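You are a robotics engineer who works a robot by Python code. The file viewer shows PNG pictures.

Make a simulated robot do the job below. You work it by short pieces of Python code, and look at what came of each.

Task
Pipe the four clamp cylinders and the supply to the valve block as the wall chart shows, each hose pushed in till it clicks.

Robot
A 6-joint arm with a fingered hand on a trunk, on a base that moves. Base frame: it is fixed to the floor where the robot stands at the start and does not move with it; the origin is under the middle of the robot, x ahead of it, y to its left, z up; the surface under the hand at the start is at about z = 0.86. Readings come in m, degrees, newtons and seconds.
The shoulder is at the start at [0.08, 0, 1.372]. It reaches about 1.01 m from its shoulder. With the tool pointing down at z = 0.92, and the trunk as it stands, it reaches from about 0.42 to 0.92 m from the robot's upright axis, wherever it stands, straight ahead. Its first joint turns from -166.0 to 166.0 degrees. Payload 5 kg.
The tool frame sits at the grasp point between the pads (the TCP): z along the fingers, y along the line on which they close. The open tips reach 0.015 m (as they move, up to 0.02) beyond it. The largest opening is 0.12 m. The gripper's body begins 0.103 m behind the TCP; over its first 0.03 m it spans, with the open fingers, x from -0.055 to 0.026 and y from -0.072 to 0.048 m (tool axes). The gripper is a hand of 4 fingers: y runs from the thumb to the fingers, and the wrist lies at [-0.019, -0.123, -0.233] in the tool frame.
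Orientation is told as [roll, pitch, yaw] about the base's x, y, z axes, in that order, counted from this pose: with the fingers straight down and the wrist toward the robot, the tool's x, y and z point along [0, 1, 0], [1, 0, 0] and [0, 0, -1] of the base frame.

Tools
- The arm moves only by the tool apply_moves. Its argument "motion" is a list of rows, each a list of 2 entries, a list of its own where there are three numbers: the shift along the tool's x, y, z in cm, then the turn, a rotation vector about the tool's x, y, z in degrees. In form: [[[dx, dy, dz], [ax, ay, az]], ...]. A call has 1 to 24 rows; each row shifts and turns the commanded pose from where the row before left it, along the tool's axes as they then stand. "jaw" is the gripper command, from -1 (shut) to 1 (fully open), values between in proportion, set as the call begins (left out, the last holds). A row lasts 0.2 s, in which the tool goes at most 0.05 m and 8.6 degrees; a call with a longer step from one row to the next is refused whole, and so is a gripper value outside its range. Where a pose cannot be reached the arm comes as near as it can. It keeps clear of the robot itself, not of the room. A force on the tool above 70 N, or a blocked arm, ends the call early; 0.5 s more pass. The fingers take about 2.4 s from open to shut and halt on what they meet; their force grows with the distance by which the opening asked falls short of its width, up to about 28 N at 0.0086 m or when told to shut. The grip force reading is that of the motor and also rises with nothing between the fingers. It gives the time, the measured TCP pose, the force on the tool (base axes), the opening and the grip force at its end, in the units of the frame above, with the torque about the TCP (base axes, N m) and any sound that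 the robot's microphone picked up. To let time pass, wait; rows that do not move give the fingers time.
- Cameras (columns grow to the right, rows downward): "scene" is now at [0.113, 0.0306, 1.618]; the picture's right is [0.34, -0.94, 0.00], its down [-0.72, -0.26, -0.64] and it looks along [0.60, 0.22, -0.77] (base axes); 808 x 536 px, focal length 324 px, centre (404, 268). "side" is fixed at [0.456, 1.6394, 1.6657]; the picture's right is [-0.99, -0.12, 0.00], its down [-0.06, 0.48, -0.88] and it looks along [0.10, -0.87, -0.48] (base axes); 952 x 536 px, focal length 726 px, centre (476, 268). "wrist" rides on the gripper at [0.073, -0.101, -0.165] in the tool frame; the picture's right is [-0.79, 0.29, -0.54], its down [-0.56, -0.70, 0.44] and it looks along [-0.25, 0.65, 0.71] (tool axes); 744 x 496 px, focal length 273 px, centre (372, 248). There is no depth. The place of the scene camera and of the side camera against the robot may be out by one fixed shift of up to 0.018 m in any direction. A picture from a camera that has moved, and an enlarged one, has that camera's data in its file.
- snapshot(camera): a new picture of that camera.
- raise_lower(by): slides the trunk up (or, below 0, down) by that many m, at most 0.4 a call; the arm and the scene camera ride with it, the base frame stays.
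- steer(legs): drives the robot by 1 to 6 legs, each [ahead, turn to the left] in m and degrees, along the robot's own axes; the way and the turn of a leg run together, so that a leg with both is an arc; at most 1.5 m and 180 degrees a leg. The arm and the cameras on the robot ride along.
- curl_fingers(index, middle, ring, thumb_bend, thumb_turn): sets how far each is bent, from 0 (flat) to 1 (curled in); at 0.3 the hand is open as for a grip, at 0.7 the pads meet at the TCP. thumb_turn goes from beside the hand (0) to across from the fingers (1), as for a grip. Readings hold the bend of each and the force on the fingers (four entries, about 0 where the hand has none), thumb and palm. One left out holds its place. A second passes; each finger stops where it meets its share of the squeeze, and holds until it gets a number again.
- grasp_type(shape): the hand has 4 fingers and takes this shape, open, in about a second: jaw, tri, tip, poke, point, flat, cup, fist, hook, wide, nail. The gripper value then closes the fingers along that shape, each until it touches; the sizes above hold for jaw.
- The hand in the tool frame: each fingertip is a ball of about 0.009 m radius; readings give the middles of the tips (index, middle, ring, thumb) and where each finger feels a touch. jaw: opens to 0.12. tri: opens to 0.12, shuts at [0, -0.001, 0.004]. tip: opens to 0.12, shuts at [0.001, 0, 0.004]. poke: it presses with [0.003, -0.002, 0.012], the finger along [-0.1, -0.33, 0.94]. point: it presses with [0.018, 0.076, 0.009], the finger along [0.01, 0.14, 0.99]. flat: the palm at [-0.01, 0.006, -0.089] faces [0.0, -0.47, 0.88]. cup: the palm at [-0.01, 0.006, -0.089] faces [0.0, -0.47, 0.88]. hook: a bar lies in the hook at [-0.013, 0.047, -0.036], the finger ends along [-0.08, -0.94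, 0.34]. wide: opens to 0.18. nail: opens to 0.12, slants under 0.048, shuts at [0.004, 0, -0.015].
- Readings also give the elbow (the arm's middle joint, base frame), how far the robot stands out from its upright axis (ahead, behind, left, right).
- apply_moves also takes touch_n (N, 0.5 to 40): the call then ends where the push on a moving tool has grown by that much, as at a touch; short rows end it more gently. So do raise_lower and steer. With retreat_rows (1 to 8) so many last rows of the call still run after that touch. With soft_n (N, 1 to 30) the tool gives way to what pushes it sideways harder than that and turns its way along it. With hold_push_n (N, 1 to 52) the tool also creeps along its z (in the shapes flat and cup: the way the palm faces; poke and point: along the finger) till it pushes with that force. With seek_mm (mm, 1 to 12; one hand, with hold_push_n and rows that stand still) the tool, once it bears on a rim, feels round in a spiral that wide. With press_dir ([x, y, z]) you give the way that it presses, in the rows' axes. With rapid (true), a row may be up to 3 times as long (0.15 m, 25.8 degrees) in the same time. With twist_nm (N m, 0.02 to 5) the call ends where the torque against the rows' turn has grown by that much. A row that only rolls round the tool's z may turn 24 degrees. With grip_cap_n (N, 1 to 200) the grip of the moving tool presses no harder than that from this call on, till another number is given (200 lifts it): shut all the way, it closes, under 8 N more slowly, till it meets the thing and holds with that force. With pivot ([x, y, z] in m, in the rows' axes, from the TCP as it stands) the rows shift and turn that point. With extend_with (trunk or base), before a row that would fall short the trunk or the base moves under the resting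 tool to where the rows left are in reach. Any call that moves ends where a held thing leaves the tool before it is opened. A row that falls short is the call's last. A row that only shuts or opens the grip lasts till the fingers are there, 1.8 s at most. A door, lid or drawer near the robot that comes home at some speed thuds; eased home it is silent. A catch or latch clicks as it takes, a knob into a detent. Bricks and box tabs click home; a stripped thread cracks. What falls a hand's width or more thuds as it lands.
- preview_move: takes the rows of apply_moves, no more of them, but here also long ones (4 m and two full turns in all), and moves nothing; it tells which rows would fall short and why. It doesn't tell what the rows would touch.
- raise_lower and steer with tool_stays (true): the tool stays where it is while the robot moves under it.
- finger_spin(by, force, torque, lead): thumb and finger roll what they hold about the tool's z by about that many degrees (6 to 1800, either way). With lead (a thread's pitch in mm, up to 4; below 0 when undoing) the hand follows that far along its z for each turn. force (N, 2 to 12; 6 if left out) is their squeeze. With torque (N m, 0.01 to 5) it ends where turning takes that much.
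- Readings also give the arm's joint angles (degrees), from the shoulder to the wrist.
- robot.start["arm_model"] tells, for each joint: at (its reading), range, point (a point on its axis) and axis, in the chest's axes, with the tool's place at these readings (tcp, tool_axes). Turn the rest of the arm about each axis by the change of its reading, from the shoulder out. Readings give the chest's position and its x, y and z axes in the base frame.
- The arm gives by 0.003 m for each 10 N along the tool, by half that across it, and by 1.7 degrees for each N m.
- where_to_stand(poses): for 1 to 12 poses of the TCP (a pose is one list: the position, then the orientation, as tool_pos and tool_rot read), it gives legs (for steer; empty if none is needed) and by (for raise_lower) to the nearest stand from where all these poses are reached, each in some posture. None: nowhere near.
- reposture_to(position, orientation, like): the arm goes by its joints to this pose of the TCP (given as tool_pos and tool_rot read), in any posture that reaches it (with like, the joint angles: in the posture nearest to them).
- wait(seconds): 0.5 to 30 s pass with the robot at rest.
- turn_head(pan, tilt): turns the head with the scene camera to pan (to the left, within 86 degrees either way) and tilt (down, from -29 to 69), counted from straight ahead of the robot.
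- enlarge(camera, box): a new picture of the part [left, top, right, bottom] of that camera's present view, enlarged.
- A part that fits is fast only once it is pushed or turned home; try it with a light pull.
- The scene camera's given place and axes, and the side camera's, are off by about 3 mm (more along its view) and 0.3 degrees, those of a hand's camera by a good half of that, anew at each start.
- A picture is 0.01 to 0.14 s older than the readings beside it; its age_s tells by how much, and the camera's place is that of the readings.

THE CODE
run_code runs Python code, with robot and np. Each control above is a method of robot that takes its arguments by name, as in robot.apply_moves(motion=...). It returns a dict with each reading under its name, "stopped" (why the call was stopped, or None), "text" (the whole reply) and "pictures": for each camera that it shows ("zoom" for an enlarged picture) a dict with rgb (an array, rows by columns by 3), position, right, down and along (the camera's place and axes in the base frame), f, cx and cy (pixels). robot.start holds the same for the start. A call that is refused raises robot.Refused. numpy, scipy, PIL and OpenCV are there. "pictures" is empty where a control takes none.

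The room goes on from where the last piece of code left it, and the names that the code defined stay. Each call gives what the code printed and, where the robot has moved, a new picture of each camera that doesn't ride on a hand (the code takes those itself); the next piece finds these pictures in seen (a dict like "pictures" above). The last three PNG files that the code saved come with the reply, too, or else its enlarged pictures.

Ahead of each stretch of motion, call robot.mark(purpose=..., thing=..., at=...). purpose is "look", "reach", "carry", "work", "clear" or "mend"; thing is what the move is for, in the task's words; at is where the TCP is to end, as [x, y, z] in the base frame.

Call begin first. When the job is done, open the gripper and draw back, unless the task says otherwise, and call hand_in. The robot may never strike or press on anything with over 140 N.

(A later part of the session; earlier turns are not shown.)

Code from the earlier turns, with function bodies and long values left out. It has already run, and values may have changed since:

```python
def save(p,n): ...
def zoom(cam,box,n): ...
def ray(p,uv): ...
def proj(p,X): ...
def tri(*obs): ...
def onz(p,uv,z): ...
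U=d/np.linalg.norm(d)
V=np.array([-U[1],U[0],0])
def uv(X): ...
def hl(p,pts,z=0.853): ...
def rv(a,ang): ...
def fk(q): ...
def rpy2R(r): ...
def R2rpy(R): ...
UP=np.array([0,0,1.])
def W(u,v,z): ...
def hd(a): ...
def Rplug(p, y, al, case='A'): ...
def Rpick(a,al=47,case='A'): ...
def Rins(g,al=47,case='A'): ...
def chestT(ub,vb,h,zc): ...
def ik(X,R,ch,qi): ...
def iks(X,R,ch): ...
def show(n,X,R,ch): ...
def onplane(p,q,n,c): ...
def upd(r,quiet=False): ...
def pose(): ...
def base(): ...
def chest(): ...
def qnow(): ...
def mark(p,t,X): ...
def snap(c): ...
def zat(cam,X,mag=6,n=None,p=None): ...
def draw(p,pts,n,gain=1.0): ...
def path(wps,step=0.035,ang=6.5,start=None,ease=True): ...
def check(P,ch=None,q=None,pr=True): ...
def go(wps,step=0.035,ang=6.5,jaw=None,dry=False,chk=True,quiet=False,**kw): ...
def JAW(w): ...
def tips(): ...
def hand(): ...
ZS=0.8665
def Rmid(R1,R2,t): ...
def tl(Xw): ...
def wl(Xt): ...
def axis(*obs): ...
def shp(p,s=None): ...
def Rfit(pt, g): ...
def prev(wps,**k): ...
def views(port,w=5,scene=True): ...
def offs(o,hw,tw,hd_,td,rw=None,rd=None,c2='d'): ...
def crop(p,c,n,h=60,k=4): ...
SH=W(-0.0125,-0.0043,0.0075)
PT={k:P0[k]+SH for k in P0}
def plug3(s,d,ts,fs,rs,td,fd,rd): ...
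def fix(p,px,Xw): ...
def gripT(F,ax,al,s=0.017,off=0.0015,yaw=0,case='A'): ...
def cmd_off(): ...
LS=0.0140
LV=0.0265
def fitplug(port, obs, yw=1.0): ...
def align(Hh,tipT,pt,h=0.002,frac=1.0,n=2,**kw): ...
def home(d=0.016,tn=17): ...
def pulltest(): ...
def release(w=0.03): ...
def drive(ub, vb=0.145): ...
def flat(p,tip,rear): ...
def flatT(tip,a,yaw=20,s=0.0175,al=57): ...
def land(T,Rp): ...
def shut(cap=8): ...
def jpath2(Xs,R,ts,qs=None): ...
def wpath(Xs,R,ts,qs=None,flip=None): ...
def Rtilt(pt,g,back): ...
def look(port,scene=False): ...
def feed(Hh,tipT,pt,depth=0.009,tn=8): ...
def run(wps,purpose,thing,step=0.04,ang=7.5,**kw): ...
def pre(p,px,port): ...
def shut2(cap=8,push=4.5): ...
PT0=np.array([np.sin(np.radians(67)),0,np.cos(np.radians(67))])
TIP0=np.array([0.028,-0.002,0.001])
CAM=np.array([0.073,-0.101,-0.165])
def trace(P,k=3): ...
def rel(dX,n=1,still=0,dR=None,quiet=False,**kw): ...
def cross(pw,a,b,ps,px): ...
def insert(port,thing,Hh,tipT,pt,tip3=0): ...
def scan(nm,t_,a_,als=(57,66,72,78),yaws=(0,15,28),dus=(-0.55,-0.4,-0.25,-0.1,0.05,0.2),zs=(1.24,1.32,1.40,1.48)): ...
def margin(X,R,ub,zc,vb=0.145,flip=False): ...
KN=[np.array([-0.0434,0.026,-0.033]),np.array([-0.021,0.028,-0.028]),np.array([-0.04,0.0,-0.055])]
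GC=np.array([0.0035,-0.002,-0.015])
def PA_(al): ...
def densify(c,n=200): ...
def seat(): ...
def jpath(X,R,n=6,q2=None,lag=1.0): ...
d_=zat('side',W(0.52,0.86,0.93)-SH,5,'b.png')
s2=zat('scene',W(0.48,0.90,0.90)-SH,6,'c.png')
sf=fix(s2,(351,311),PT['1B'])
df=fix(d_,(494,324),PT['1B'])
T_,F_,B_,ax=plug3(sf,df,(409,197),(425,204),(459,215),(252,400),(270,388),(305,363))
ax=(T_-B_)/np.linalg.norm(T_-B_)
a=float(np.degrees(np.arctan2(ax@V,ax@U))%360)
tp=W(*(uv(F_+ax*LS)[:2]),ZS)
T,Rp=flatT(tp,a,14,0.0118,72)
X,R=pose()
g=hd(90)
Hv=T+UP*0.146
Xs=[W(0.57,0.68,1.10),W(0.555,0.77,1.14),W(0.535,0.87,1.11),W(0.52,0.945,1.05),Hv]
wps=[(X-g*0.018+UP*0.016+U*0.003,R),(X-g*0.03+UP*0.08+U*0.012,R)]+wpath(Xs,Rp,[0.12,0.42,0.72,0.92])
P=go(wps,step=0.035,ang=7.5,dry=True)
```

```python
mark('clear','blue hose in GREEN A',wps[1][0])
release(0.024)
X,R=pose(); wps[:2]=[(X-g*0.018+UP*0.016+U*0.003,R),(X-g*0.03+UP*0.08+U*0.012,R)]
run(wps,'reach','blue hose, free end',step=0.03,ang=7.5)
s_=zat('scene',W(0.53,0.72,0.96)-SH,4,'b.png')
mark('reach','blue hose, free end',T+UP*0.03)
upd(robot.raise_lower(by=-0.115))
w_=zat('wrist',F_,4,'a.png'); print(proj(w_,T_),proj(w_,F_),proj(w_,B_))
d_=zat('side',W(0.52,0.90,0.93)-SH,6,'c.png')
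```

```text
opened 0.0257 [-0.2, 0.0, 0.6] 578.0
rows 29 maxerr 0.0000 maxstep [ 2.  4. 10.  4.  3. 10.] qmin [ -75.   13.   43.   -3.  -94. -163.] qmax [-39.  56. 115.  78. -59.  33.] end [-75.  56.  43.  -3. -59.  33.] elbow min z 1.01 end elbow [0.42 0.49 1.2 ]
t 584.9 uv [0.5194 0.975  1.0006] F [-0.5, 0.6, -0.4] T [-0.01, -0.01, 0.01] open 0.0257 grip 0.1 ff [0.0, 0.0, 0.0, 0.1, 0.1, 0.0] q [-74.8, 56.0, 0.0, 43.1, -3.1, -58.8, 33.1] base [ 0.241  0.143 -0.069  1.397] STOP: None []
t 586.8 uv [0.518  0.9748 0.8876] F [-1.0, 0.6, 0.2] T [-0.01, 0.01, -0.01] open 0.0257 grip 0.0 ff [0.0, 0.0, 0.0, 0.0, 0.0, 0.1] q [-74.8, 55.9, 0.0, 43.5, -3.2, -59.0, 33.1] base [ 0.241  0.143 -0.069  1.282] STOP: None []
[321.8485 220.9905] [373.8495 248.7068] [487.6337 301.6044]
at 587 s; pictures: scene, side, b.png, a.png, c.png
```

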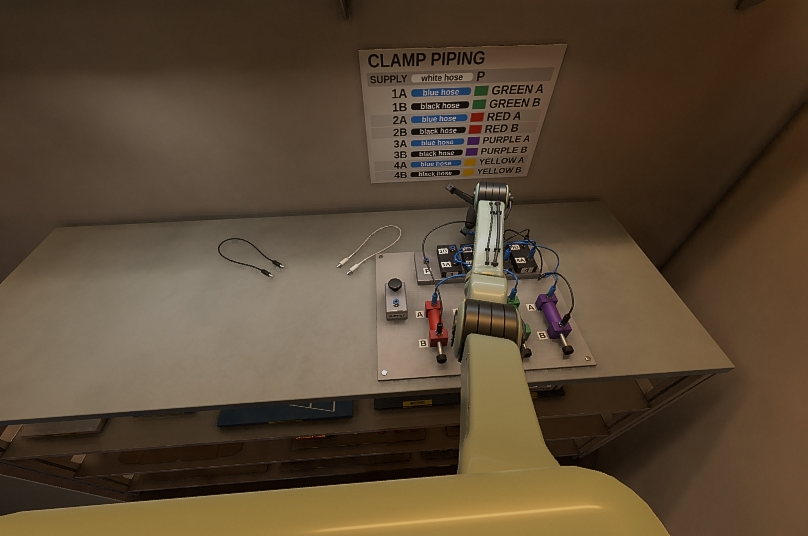

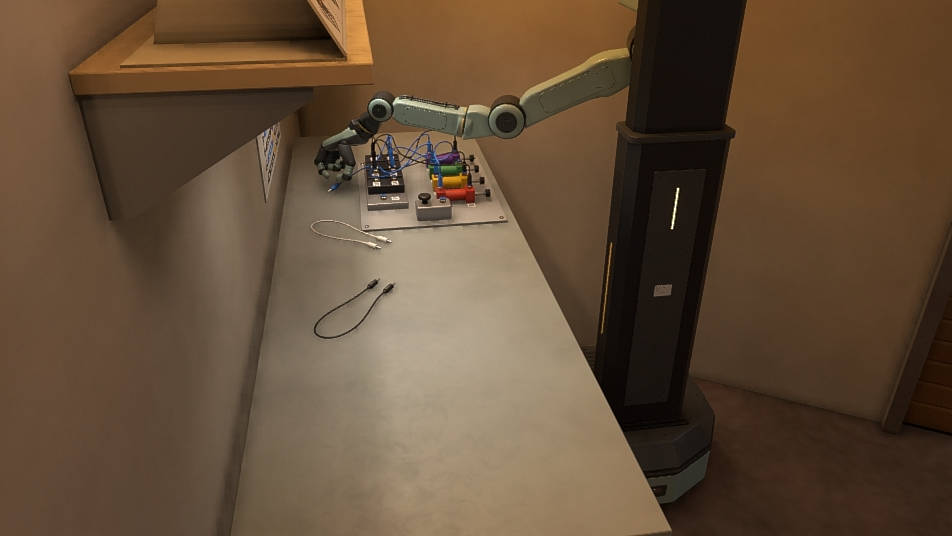

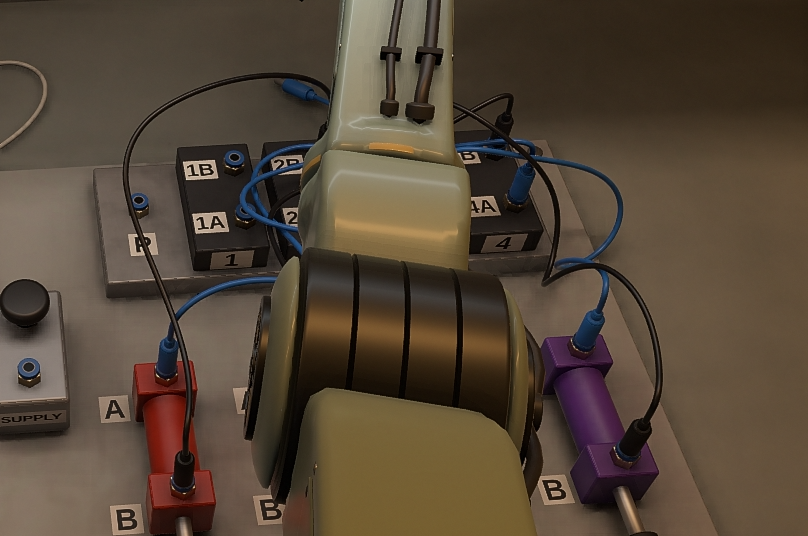

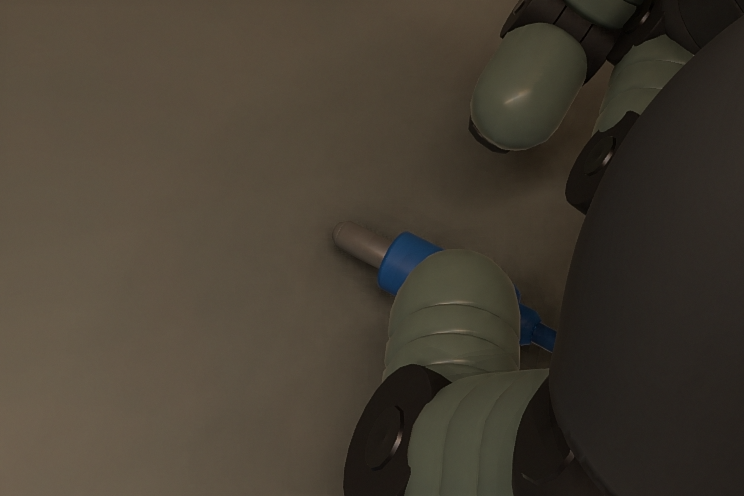

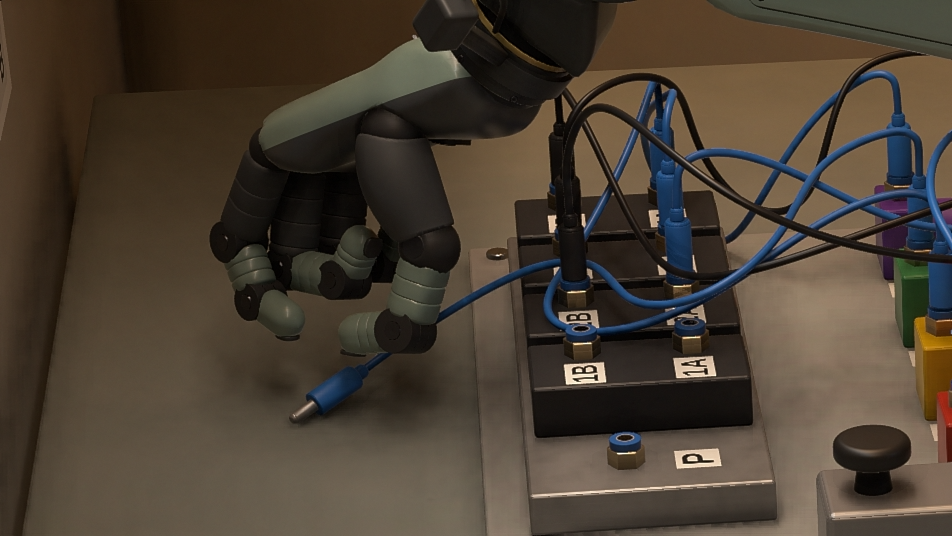

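```python
A=onz(w_,(337,232),0.8635); Fq=onz(w_,(393,262),0.868); B=onz(w_,(538,330),0.8785); d=uv(A-B); a=float(np.degrees(np.arctan2(d[1],d[0]))%360); print(uv(A),uv(Fq),uv(B),np.linalg.norm(A-B),a)
tp=A.copy(); tp[2]=ZS
T,Rp=flatT(tp,a,138-a,0.0115,72)
mark('reach','blue hose, free end',T)
r=go([(T+UP*0.012,Rp),(T+UP*0.0005,Rp)],step=0.009,chk=False,jaw=JAW(0.028),touch_n=3); hand(); print([uv(t) for t in tips()])
w1=zat('wrist',Fq,4,'b.png'); d_=zat('side',W(0.52,0.90,0.93)-SH,6,'c.png')
```

```text
[0.5065 0.9897 0.8635] [0.5136 0.9787 0.868 ] [0.5313 0.9542 0.8785] 0.04586543690730461 124.89272811460853
t 588.6 uv [0.5219 0.9684 0.8553] F [0.3, 0.1, 0.2] T [-0.02, 0.02, -0.01] open 0.028 grip 0.1 ff [0.0, 0.0, 0.0, 0.0, 0.1, 0.0] q [-74.6, 54.5, 0.0, 41.0, -3.5, -55.1, 33.6] base [ 0.241  0.143 -0.069  1.282] STOP: None []
tips [0.0047, 0.0228, -0.015] [0.0017, -0.0242, -0.0156] touch None bend [0.71, 0.93, 0.95, 0.48, 1.0]
[array([0.5373, 0.9852, 0.871 ]), array([0.5081, 0.9483, 0.8707])]
at 589 s; pictures: scene, side, b.png, c.png
```

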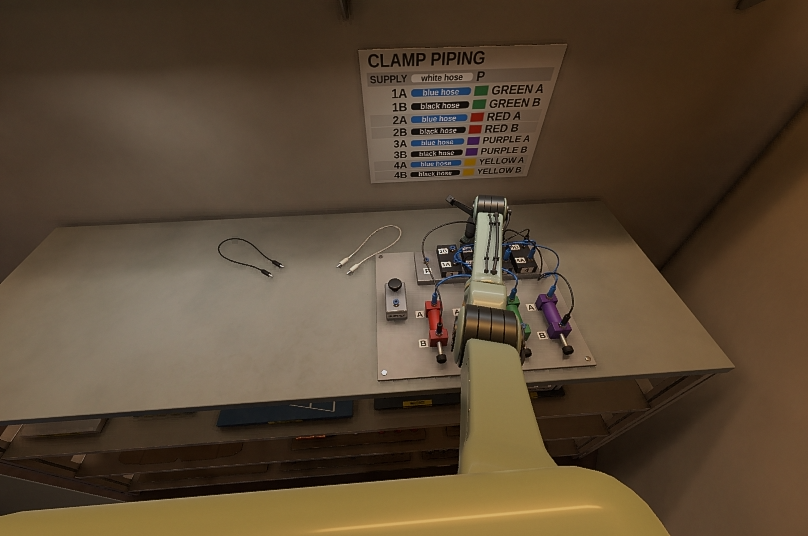

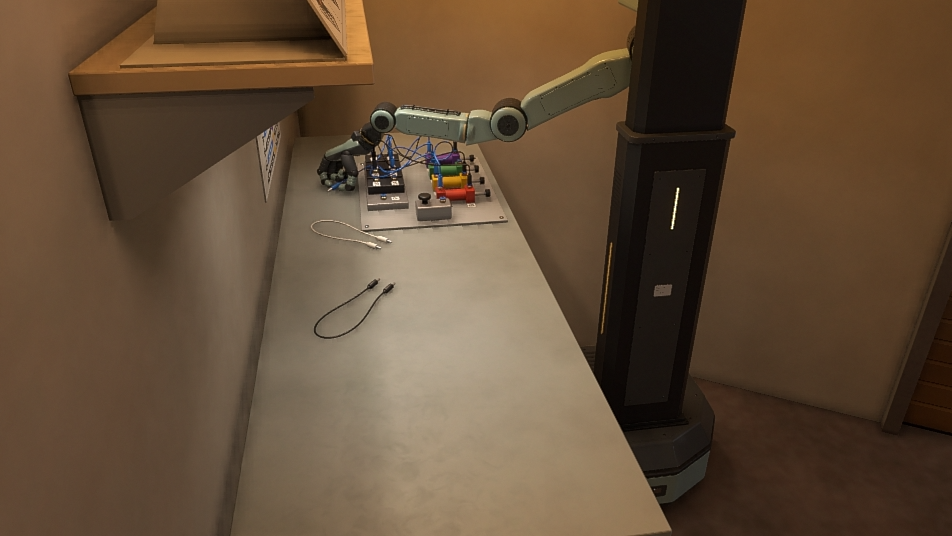

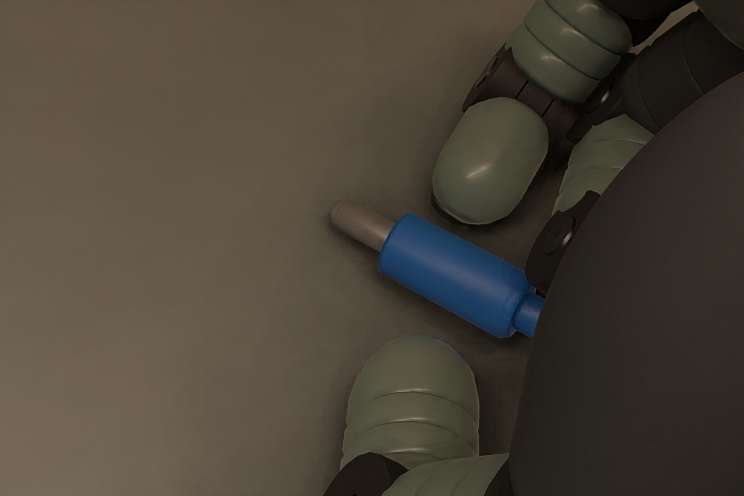

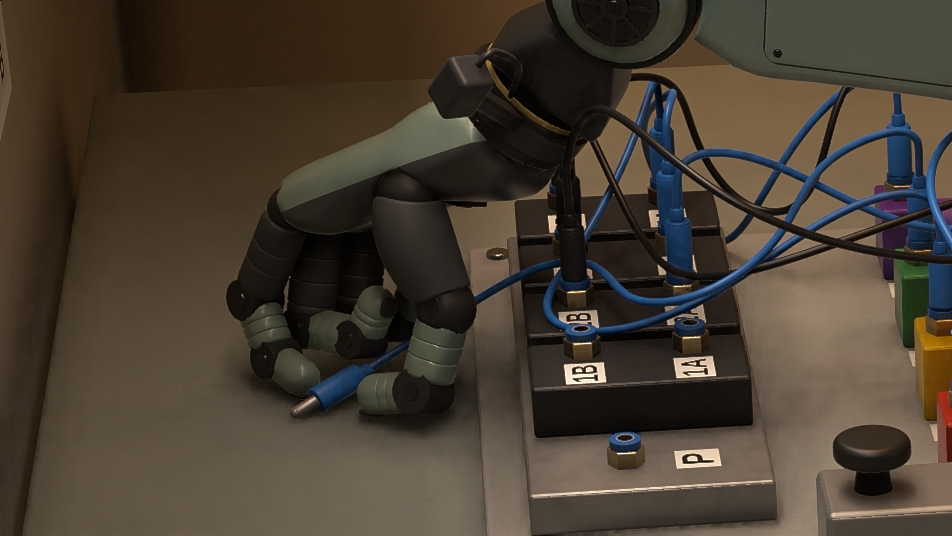

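```python
import inspect,time
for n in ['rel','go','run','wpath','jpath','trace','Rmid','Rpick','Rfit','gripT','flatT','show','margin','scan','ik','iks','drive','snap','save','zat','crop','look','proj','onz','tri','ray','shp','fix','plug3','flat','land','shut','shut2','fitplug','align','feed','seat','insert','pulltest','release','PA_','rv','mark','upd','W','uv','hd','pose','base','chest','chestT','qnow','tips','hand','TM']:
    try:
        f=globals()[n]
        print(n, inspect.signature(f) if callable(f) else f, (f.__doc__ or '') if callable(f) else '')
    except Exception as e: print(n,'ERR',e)
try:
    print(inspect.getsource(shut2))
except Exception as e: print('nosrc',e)
w_=zat('wrist',W(0.522,0.968,0.8665),3,'a.png')
```

```text
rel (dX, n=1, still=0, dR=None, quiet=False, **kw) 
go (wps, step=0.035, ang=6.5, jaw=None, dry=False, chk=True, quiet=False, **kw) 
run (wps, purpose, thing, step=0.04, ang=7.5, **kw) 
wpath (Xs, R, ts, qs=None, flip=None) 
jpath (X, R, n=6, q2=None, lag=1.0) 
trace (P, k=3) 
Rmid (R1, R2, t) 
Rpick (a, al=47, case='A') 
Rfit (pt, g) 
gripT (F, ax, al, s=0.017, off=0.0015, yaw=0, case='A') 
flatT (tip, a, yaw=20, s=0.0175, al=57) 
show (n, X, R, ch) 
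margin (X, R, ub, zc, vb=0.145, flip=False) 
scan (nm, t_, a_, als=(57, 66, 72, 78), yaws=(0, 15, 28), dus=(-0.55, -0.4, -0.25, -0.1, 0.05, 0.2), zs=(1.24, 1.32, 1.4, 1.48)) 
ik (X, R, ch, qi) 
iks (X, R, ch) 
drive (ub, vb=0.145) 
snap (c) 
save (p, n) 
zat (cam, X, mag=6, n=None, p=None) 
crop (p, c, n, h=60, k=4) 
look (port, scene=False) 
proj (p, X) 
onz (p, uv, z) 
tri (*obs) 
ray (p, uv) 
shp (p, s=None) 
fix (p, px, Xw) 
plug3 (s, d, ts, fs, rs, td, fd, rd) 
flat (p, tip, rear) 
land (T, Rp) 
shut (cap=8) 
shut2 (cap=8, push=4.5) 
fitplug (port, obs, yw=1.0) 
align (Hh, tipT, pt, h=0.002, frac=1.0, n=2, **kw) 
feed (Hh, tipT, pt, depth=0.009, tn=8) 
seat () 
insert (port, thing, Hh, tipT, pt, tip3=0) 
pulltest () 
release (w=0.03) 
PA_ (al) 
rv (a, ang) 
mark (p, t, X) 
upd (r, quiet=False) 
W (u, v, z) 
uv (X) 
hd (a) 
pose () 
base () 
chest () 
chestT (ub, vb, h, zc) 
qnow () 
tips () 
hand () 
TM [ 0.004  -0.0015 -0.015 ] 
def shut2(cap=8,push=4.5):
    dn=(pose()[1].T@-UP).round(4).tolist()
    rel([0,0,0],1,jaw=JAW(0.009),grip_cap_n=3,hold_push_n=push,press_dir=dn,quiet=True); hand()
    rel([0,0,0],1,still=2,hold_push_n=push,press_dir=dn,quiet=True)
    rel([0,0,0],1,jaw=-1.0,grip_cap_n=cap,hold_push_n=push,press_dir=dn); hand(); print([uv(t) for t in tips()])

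at 589 s; pictures: a.png
```

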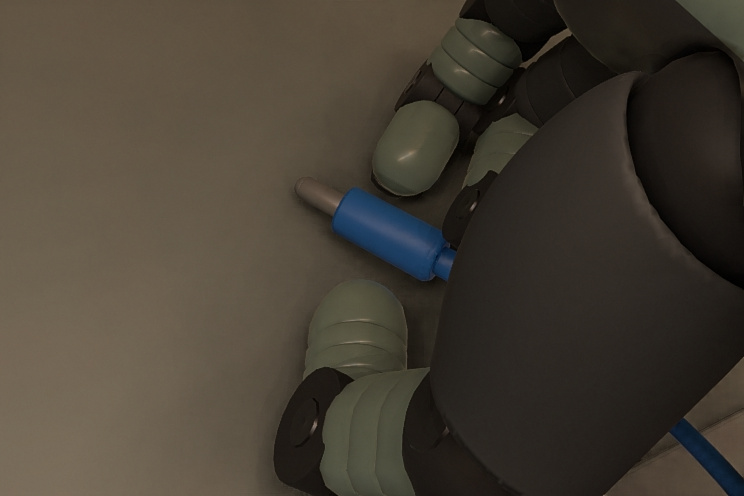

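```python
s_=snap('scene'); save(s_,'a.png'); d_=snap('side'); save(d_,'b.png'); save(snap('wrist'),'c.png')
```

```text
at 589 s; pictures: a.png, b.png, c.png
```

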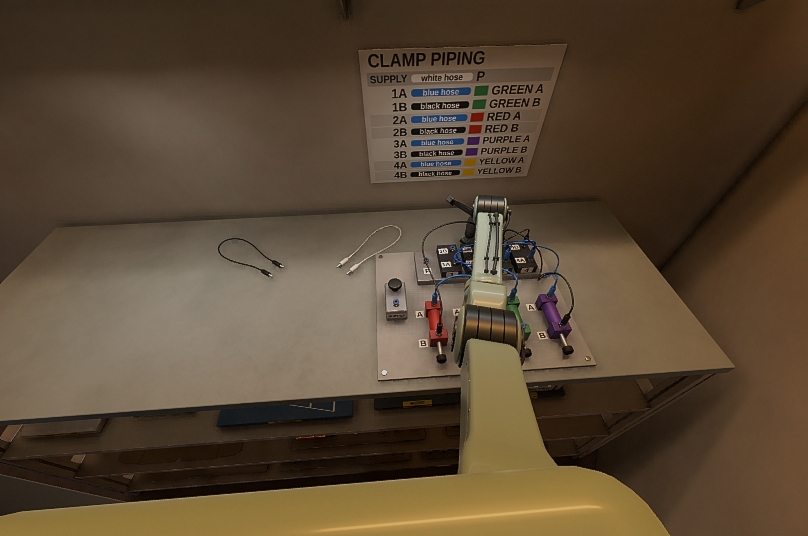

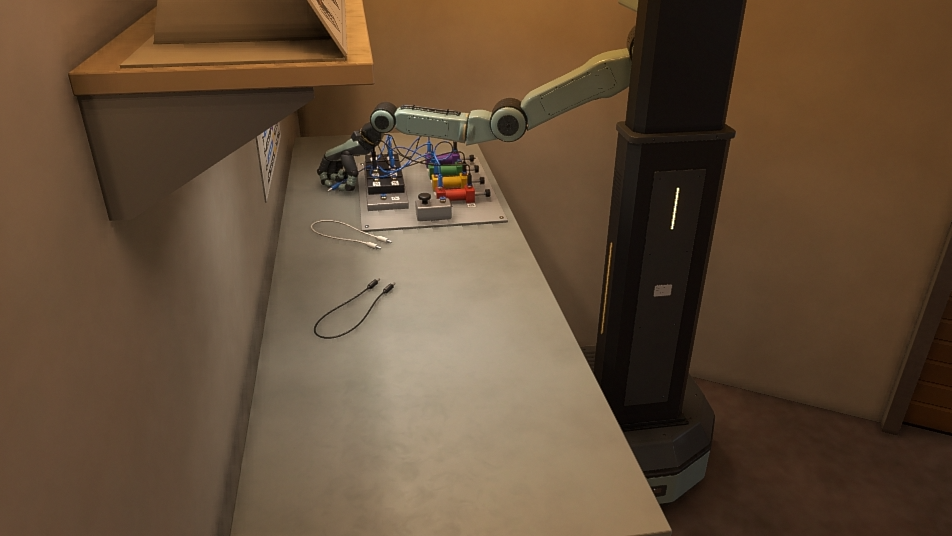

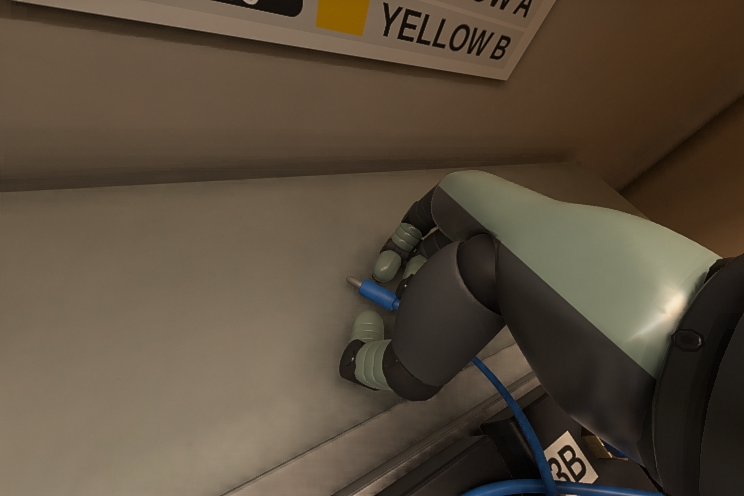

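```python
X,R=pose(); mark('reach','blue hose',X-hd(125)*0.002)
rel(-hd(125)*0.002,1,quiet=True)
shut2()
w_=zat('wrist',W(0.522,0.968,0.8665),3,'a.png')
```

```text
tips [0.0049, 0.0132, -0.0149] [0.0027, -0.0175, -0.0168] touch [[0.0041, 0.0078, -0.0117], None, None, [0.0008, -0.0112, -0.0116]] bend [0.74, 0.97, 0.98, 0.48, 1.0]
t 592.6 uv [0.524  0.9674 0.8528] F [-1.1, 0.8, 4.5] T [0.0, 0.06, -0.04] open 0.0088 grip 8.5 ff [7.4, 0.1, 0.1, 0.1, 9.3, 0.0] q [-74.4, 54.3, 0.0, 40.9, -3.4, -54.8, 33.4] base [ 0.241  0.143 -0.069  1.283] STOP: None []
tips [0.0055, 0.0119, -0.0151] [0.003, -0.0157, -0.0172] touch [[0.0038, 0.0072, -0.0134], None, None, [0.0011, -0.009, -0.0152]] bend [0.74, 0.99, 1.0, 0.48, 1.0]
[array([0.5316, 0.9766, 0.8689]), array([0.5153, 0.9541, 0.8701])]
at 593 s; pictures: scene, side, a.png
```

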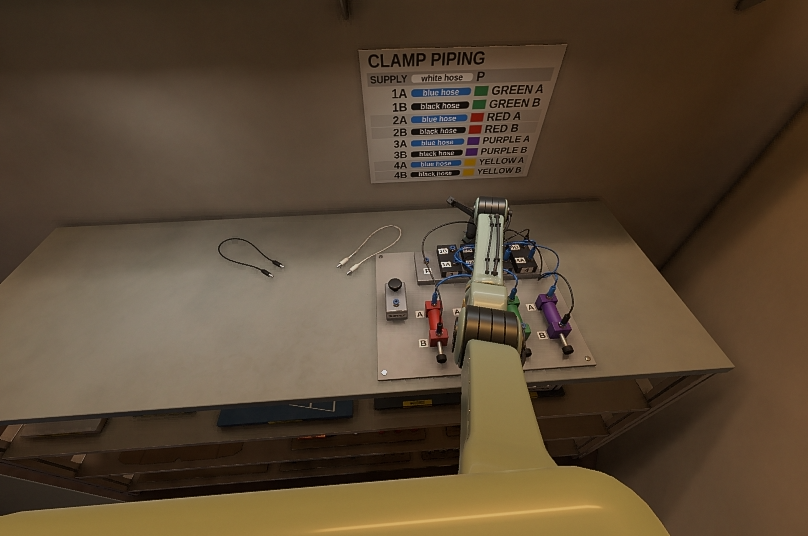

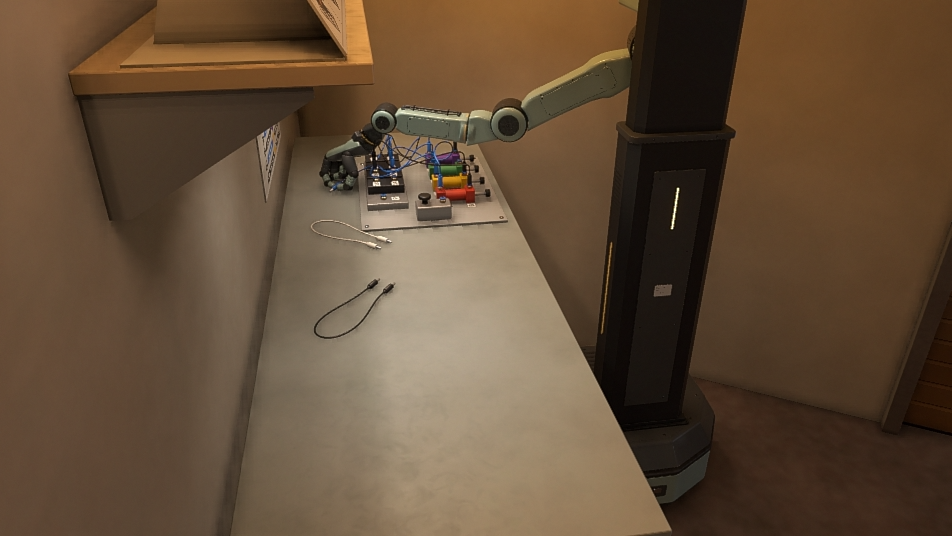

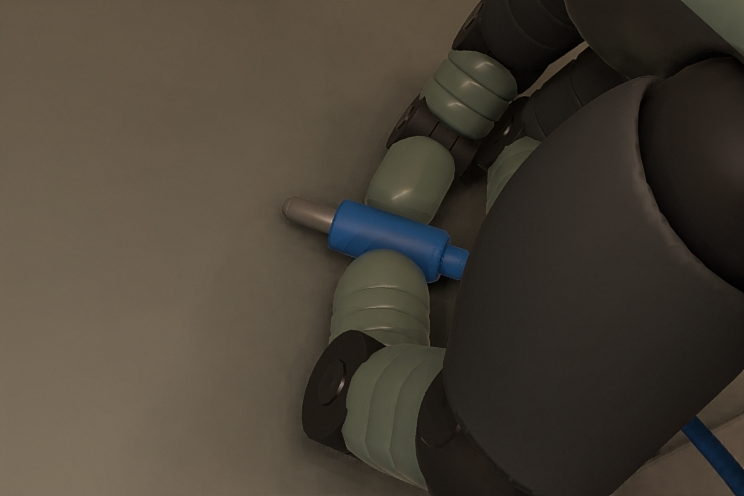

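```python
X,R=pose(); mark('carry','blue hose',PT['1A']+UP*0.05)
rel(UP*0.004,1,grip_cap_n=200,jaw=-1.0,quiet=True)
X,R=pose()
P=go([(X+UP*0.04,R),(W(0.505,0.955,1.09),R)],dry=True)
e,Q=check(P); print(e)
ch=chest()
for g in (-15,-25,-35,-45):
    Ri=Rfit(PT0,g); Xi=PT['1A']+UP*0.028-Ri@TIP0; show(g,Xi,Ri,ch); print('  cam',uv(Xi+Ri@CAM).round(3))
if e<0.004:
    go([(X+UP*0.04,R),(W(0.505,0.955,1.09),R)],chk=False); hand()
    X,R=pose(); w_=zat('wrist',X+R@GC,3,'a.png'); d_=zat('side',W(0.5,0.82,1.0)-SH,4,'b.png'); s_=zat('scene',W(0.5,0.82,0.98)-SH,4,'c.png')
```

```text
rows 9 maxerr 0.0000 maxstep [0. 2. 4. 0. 5. 0.] qmin [-76.  54.  41.  -4. -86.  33.] qmax [-74.  64.  63.  -3. -55.  33.] end [-76.  64.  63.  -4. -86.  33.] elbow min z 1.08 end elbow [0.42 0.52 1.14]
rows 9 maxerr 0.0000 maxstep [0. 2. 4. 0. 5. 0.] qmin [-76.  54.  41.  -4. -86.  33.] qmax [-74.  64.  63.  -3. -55.  33.] end [-76.  64.  63.  -4. -86.  33.] elbow min z 1.08 end elbow [0.42 0.52 1.14]
4.730395504420606e-09
-15 wrist [0.22 0.74 1.09] dist 0.631 [([-100, 37, 78, -67, -85, -14], [0.27, 0.42, 0.98]), ([-100, 37, 78, 113, 85, 166], [0.27, 0.42, 0.98])]
  cam [0.251 0.752 0.977]
-25 wrist [0.21 0.78 1.09] dist 0.669 [([-100, 43, 66, -71, -92, -6], [0.27, 0.45, 1.01])]
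  cam [0.245 0.786 0.977]
-35 wrist [0.21 0.82 1.09] dist 0.707 [([-99, 51, 51, -73, -98, 4], [0.27, 0.48, 1.05])]
  cam [0.245 0.82  0.977]
-45 wrist [0.22 0.86 1.09] dist 0.744 [([-98, 63, 27, -71, -103, 19], [0.27, 0.52, 1.13]), ([-98, 63, 27, 109, 103, -161], [0.27, 0.52, 1.13])]
  cam [0.251 0.854 0.977]
t 596.2 uv [0.5044 0.9542 1.0893] F [0.9, 0.1, -0.4] T [0.0, 0.0, 0.01] open 0.005 grip 12.6 ff [12.9, 0.0, 0.1, 0.0, 12.8, 0.0] q [-75.7, 63.2, 0.0, 63.6, -3.7, -86.3, 32.8] base [ 0.241  0.143 -0.069  1.281] STOP: None []
tips [0.0052, 0.0113, -0.0138] [0.0026, -0.0144, -0.0171] touch [[0.0051, 0.0043, -0.0139], None, None, [0.0034, -0.0061, -0.0175]] bend [0.74, 1.0, 1.0, 0.48, 1.0]
at 596 s; pictures: scene, side, a.png, b.png, c.png
```

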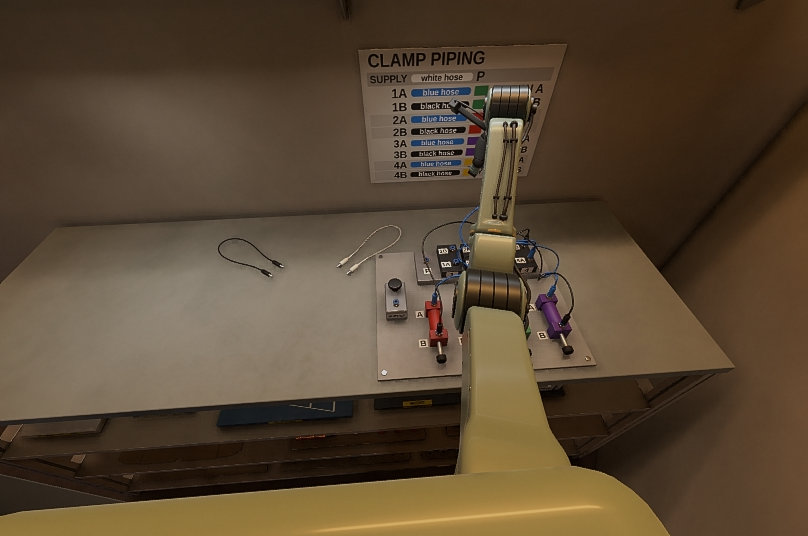

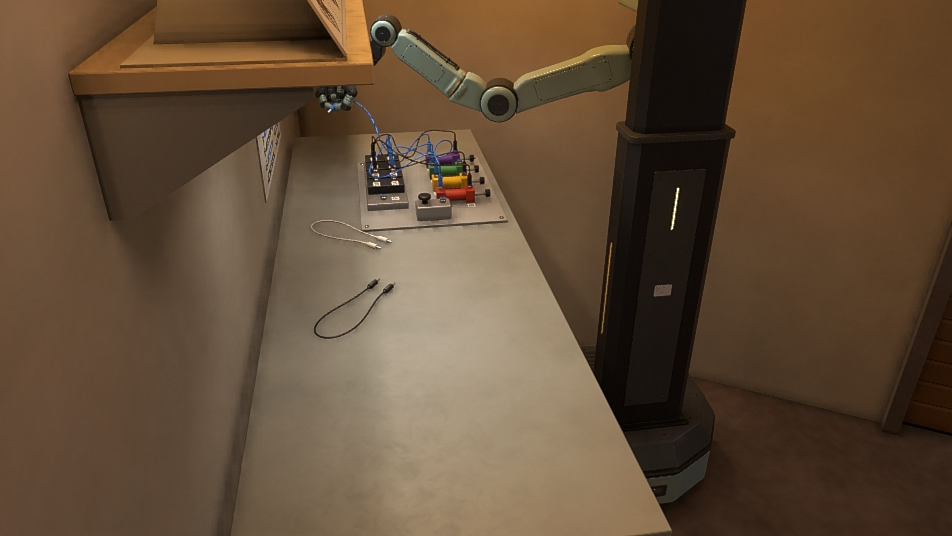

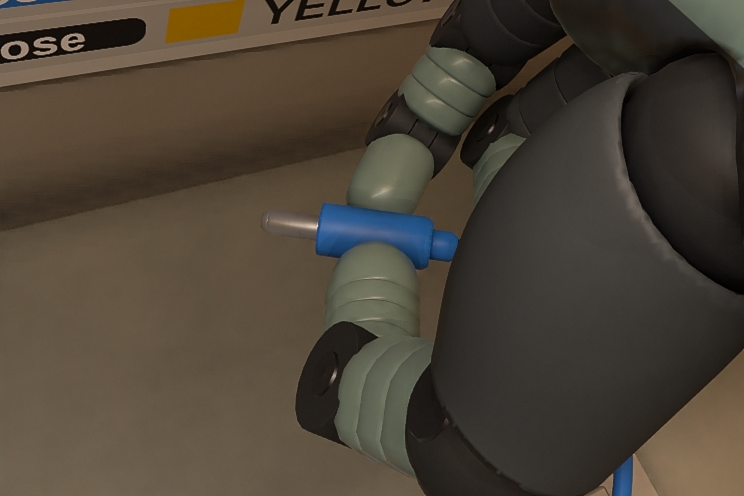

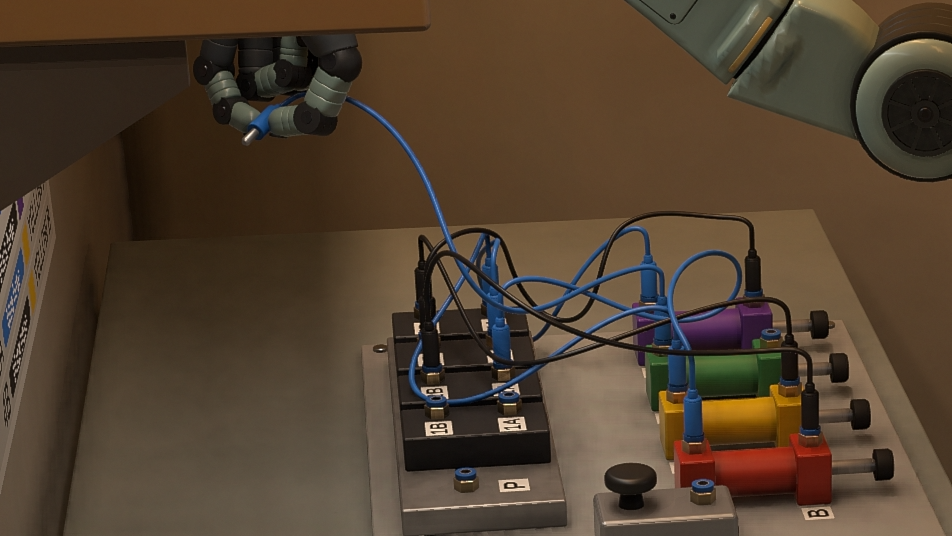

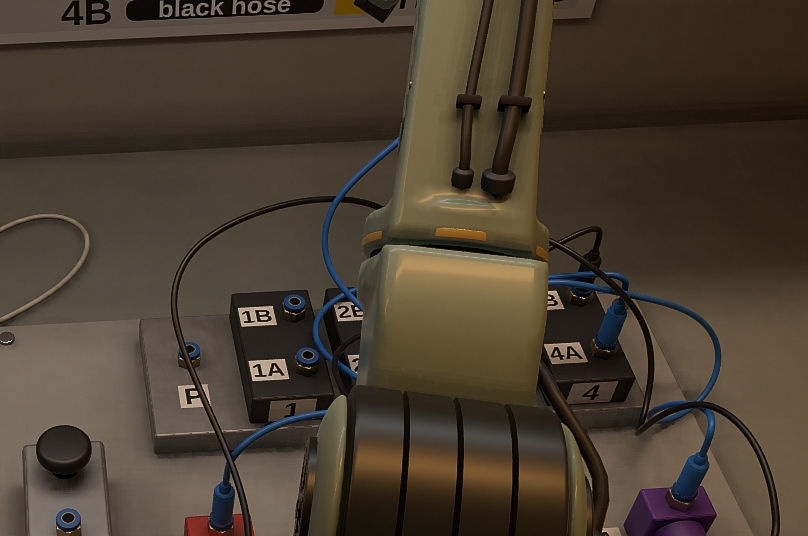

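```python
_,tipT,pt=fitplug(None,[(w_,0,None,{0:(262,220),LS:(321,229),LS+LV+0.005:(457,247)})])
al=np.degrees(np.arctan2(pt[0],pt[2])); 
Ri=Rfit(PA_(min(al,72)),-28); Xi=PT['1A']+UP*0.03-Ri@tipT
print('cam',uv(Xi+Ri@CAM))
wps=wpath([W(0.49,0.91,1.12),W(0.46,0.85,1.11),Xi+UP*0.085],Ri,[0.35,0.72,1])+[(Xi,Ri)]
P=go(wps,dry=True,step=0.04,ang=7.5); trace(P,2)
```

```text
tipT [ 0.0271 -0.0041 -0.0027] alpha 54.2 skew -6.6 sd [0.4 0.6 0.9 2.7 1.8] chi 1.2 grip from front 0.0124 off 0.0032
cam [0.2562 0.7927 1.0135]
to [ -97.   49.   77.  -63. -100.  -12.]
rows 15 maxerr 0.0000 maxstep [3. 2. 5. 6. 2. 5.] qmin [ -97.   44.   63.  -63. -100.  -12.] qmax [-76.  63.  85.  -4. -86.  33.] end [-97.  44.  72. -62. -95.  -3.] elbow min z 1.01 end elbow [0.28 0.45 1.01]
[0.504 0.954 1.089] wrist [0.489 0.802 1.305] cam [0.422 0.892 1.269] plug [-0.74  0.67 -0.09]
[0.501 0.942 1.104] wrist [0.459 0.793 1.318] cam [0.397 0.88  1.271] plug [-0.73  0.65 -0.2 ]
[0.492 0.916 1.119] wrist [0.405 0.769 1.321] cam [0.353 0.853 1.258] plug [-0.68  0.62 -0.39]
[0.477 0.884 1.118] wrist [0.349 0.758 1.312] cam [0.311 0.833 1.23 ] plug [-0.59  0.55 -0.6 ]
[0.46 0.85 1.11] wrist [0.294 0.749 1.289] cam [0.274 0.811 1.192] plug [-0.45  0.45 -0.77]
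[0.458 0.816 1.092] wrist [0.266 0.756 1.263] cam [0.261 0.796 1.153] plug [-0.32  0.28 -0.9 ]
[0.459 0.799 1.059] wrist [0.245 0.774 1.211] cam [0.256 0.793 1.096] plug [-0.19  0.1  -0.98]
[0.459 0.799 0.993] wrist [0.245 0.774 1.145] cam [0.256 0.793 1.03 ] plug [-0.19  0.1  -0.98]
[0.459 0.799 0.976] wrist [0.245 0.774 1.128] cam [0.256 0.793 1.013] plug [-0.19  0.1  -0.98]
at 596 s; pictures: none, as the robot has not moved
```

```python
Ri=Rfit(PA_(57),-25); Xi=PT['1A']+UP*0.027-Ri@tipT
wps=wpath([W(0.49,0.91,1.115),W(0.46,0.85,1.10),Xi+UP*0.075],Ri,[0.35,0.72,1])+[(Xi,Ri)]
run(wps,'carry','blue hose',touch_n=None) if False else run(wps,'carry','blue hose')
hand(); o=look('1A',True)
```

```text
to [-97.  47.  78. -64. -97. -14.]
rows 15 maxerr 0.0000 maxstep [3. 2. 5. 6. 2. 5.] qmin [-97.  42.  63. -63. -98. -14.] qmax [-76.  63.  86.  -4. -86.  33.] end [-97.  42.  73. -63. -93.  -6.] elbow min z 1.01 end elbow [0.28 0.45 1.01]
t 600.3 uv [0.4601 0.7996 0.9737] F [-1.0, 0.6, 0.4] T [-0.01, 0.0, 0.01] open 0.0051 grip 12.8 ff [13.0, 0.1, 0.0, 0.1, 12.9, 0.1] q [-97.4, 42.2, 0.0, 73.4, -62.6, -93.2, -5.6] base [ 0.241  0.143 -0.069  1.281] STOP: None []
tips [0.0052, 0.0113, -0.0138] [0.0031, -0.0132, -0.0168] touch [[0.0044, 0.0049, -0.0143], None, None, [0.0025, -0.0058, -0.0168]] bend [0.74, 1.0, 1.0, 0.48, 1.0]
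at 600 s; pictures: scene, side, a.png, b.png, c.png
```

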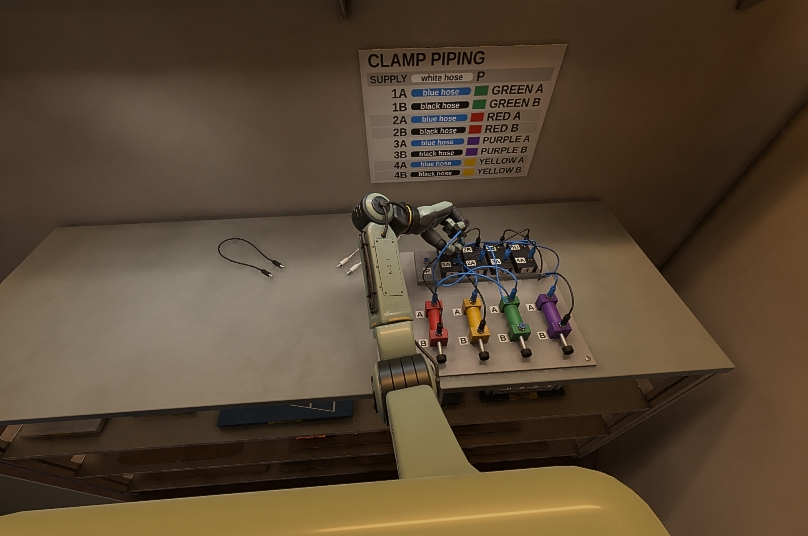

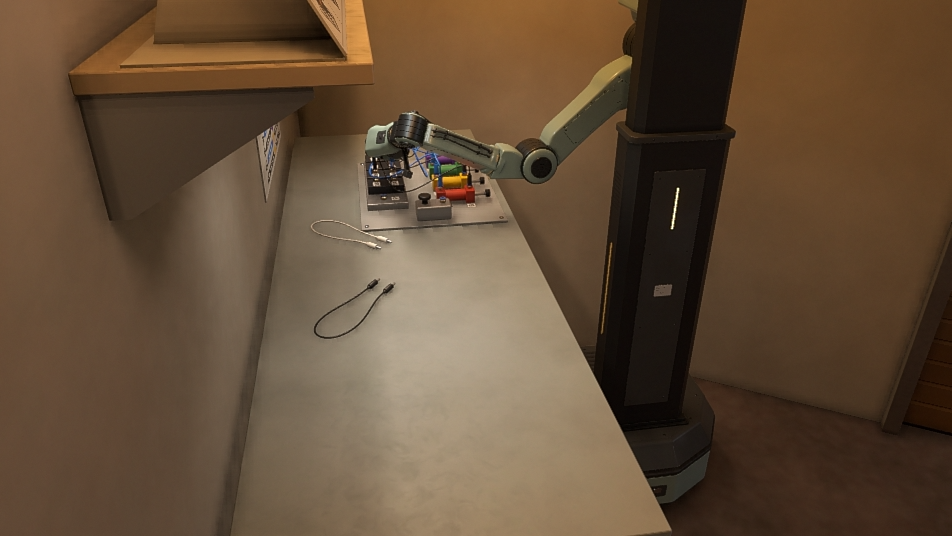

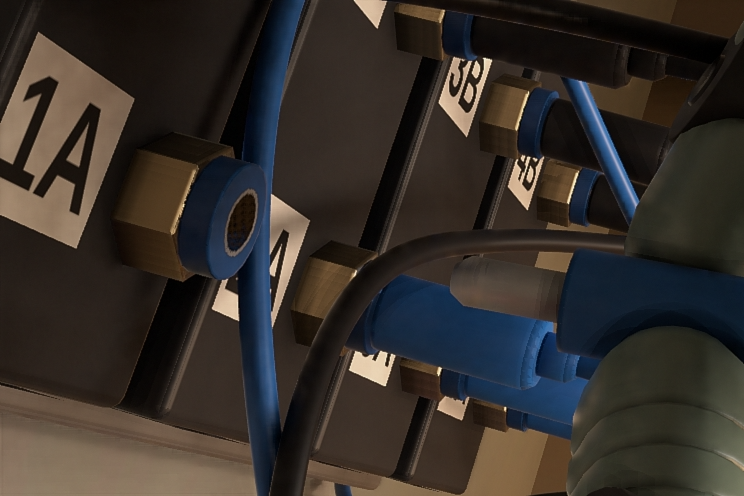

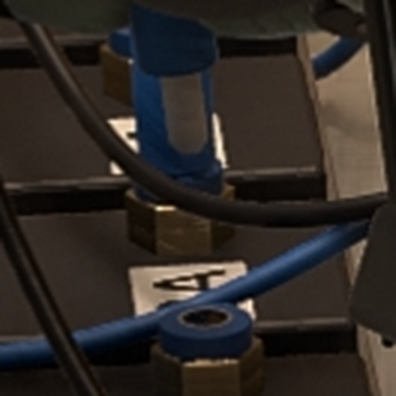

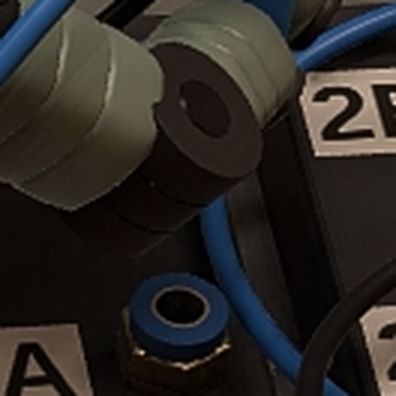

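```python
w2=zat('wrist',PT['1A']+UP*0.04,3,'a.png'); s2=zat('scene',PT['1A']-SH+UP*0.04,6,'c.png'); d2=zat('side',PT['1A']-SH+UP*0.04,6,'b.png')
Hh,tipT,pt=fitplug('1A',[(o['w'],0,(242,222),{0:(451,281),LS:(564,299)}),(o['d'],1,(205,318),{0:(191,152),LS:(181,72)})])
```

```text
tipT [ 0.0274 -0.0026  0.0012] alpha 51.6 skew -3.5 sd [0.4 0.7 1.1 2.5 1.5] chi 1.7 grip from front 0.0145 off 0.0015
hole [0.4414 0.8028 0.9249] map diff [-0.0003 -0.001  -0.001 ] hole-tip [-0.0049 -0.0003 -0.0253] axis [ 0.0567 -0.0955 -0.9938]
at 600 s; pictures: a.png, c.png, b.png
```

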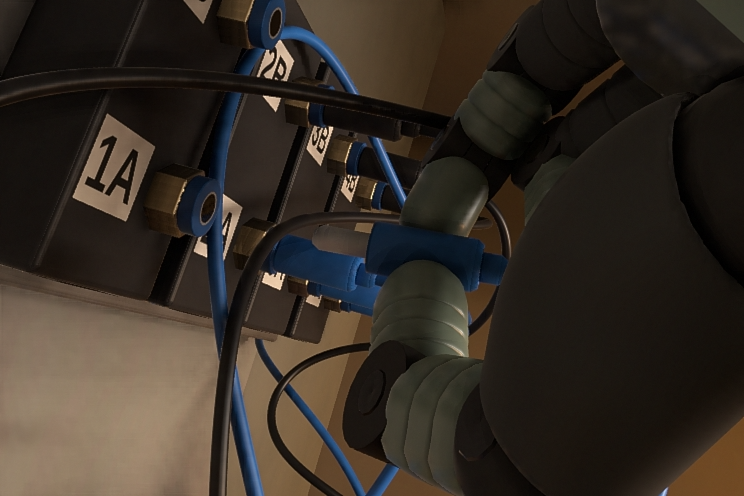

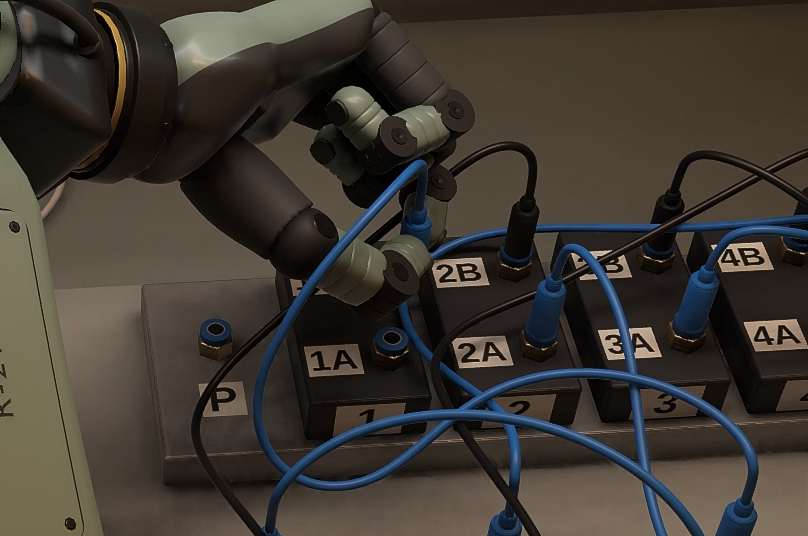

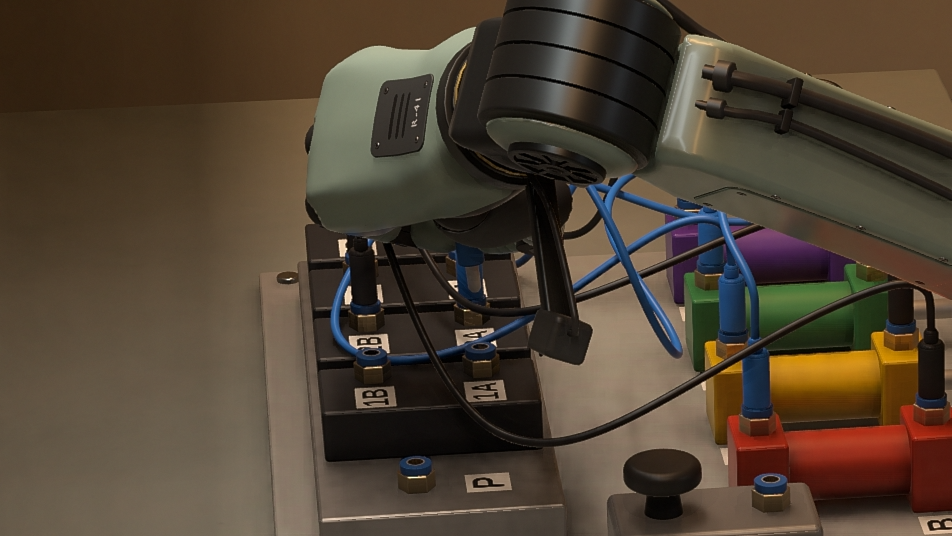

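```python
Hh,tipT,pt=fitplug('1A',[(o['w'],0,(242,222),{0:(451,281),LS:(564,299)}),(w2,0,None,{LS+LV+0.005:(505,270)}),(o['d'],1,(205,318),{0:(191,152),LS:(181,72)}),(s2,1,(391,337),{LS+LV:(417,220),LS+LV+0.005:(418,209)})])
X,R=pose(); mark('carry','blue hose',X+(Hh-X-R@tipT)+UP*0.004)
align(Hh,tipT,pt,0.004,0.8,3,touch_n=4); o=look('1A',True)
```

```text
tipT [ 0.028  -0.0037 -0.0008] alpha 55.6 skew -5.4 sd [0.3 0.5 0.7 1.1 0.7] chi 3.0 grip from front 0.0140 off 0.0015
hole [0.4414 0.8028 0.9249] map diff [-0.0003 -0.001  -0.001 ] hole-tip [-0.0027 -0.0001 -0.0258] axis [-0.02   -0.0955 -0.9952]
t 601.7 uv [0.456  0.7975 0.9521] F [0.6, 0.3, -0.4] T [-0.04, -0.01, 0.0] open 0.0051 grip 12.4 ff [12.9, 0.0, 0.0, 0.0, 12.9, 0.0] q [-98.1, 39.0, 0.0, 74.4, -64.4, -90.3, 0.3] base [ 0.241  0.143 -0.069  1.281] STOP: None []
at 602 s; pictures: scene, side, a.png, b.png, c.png
```

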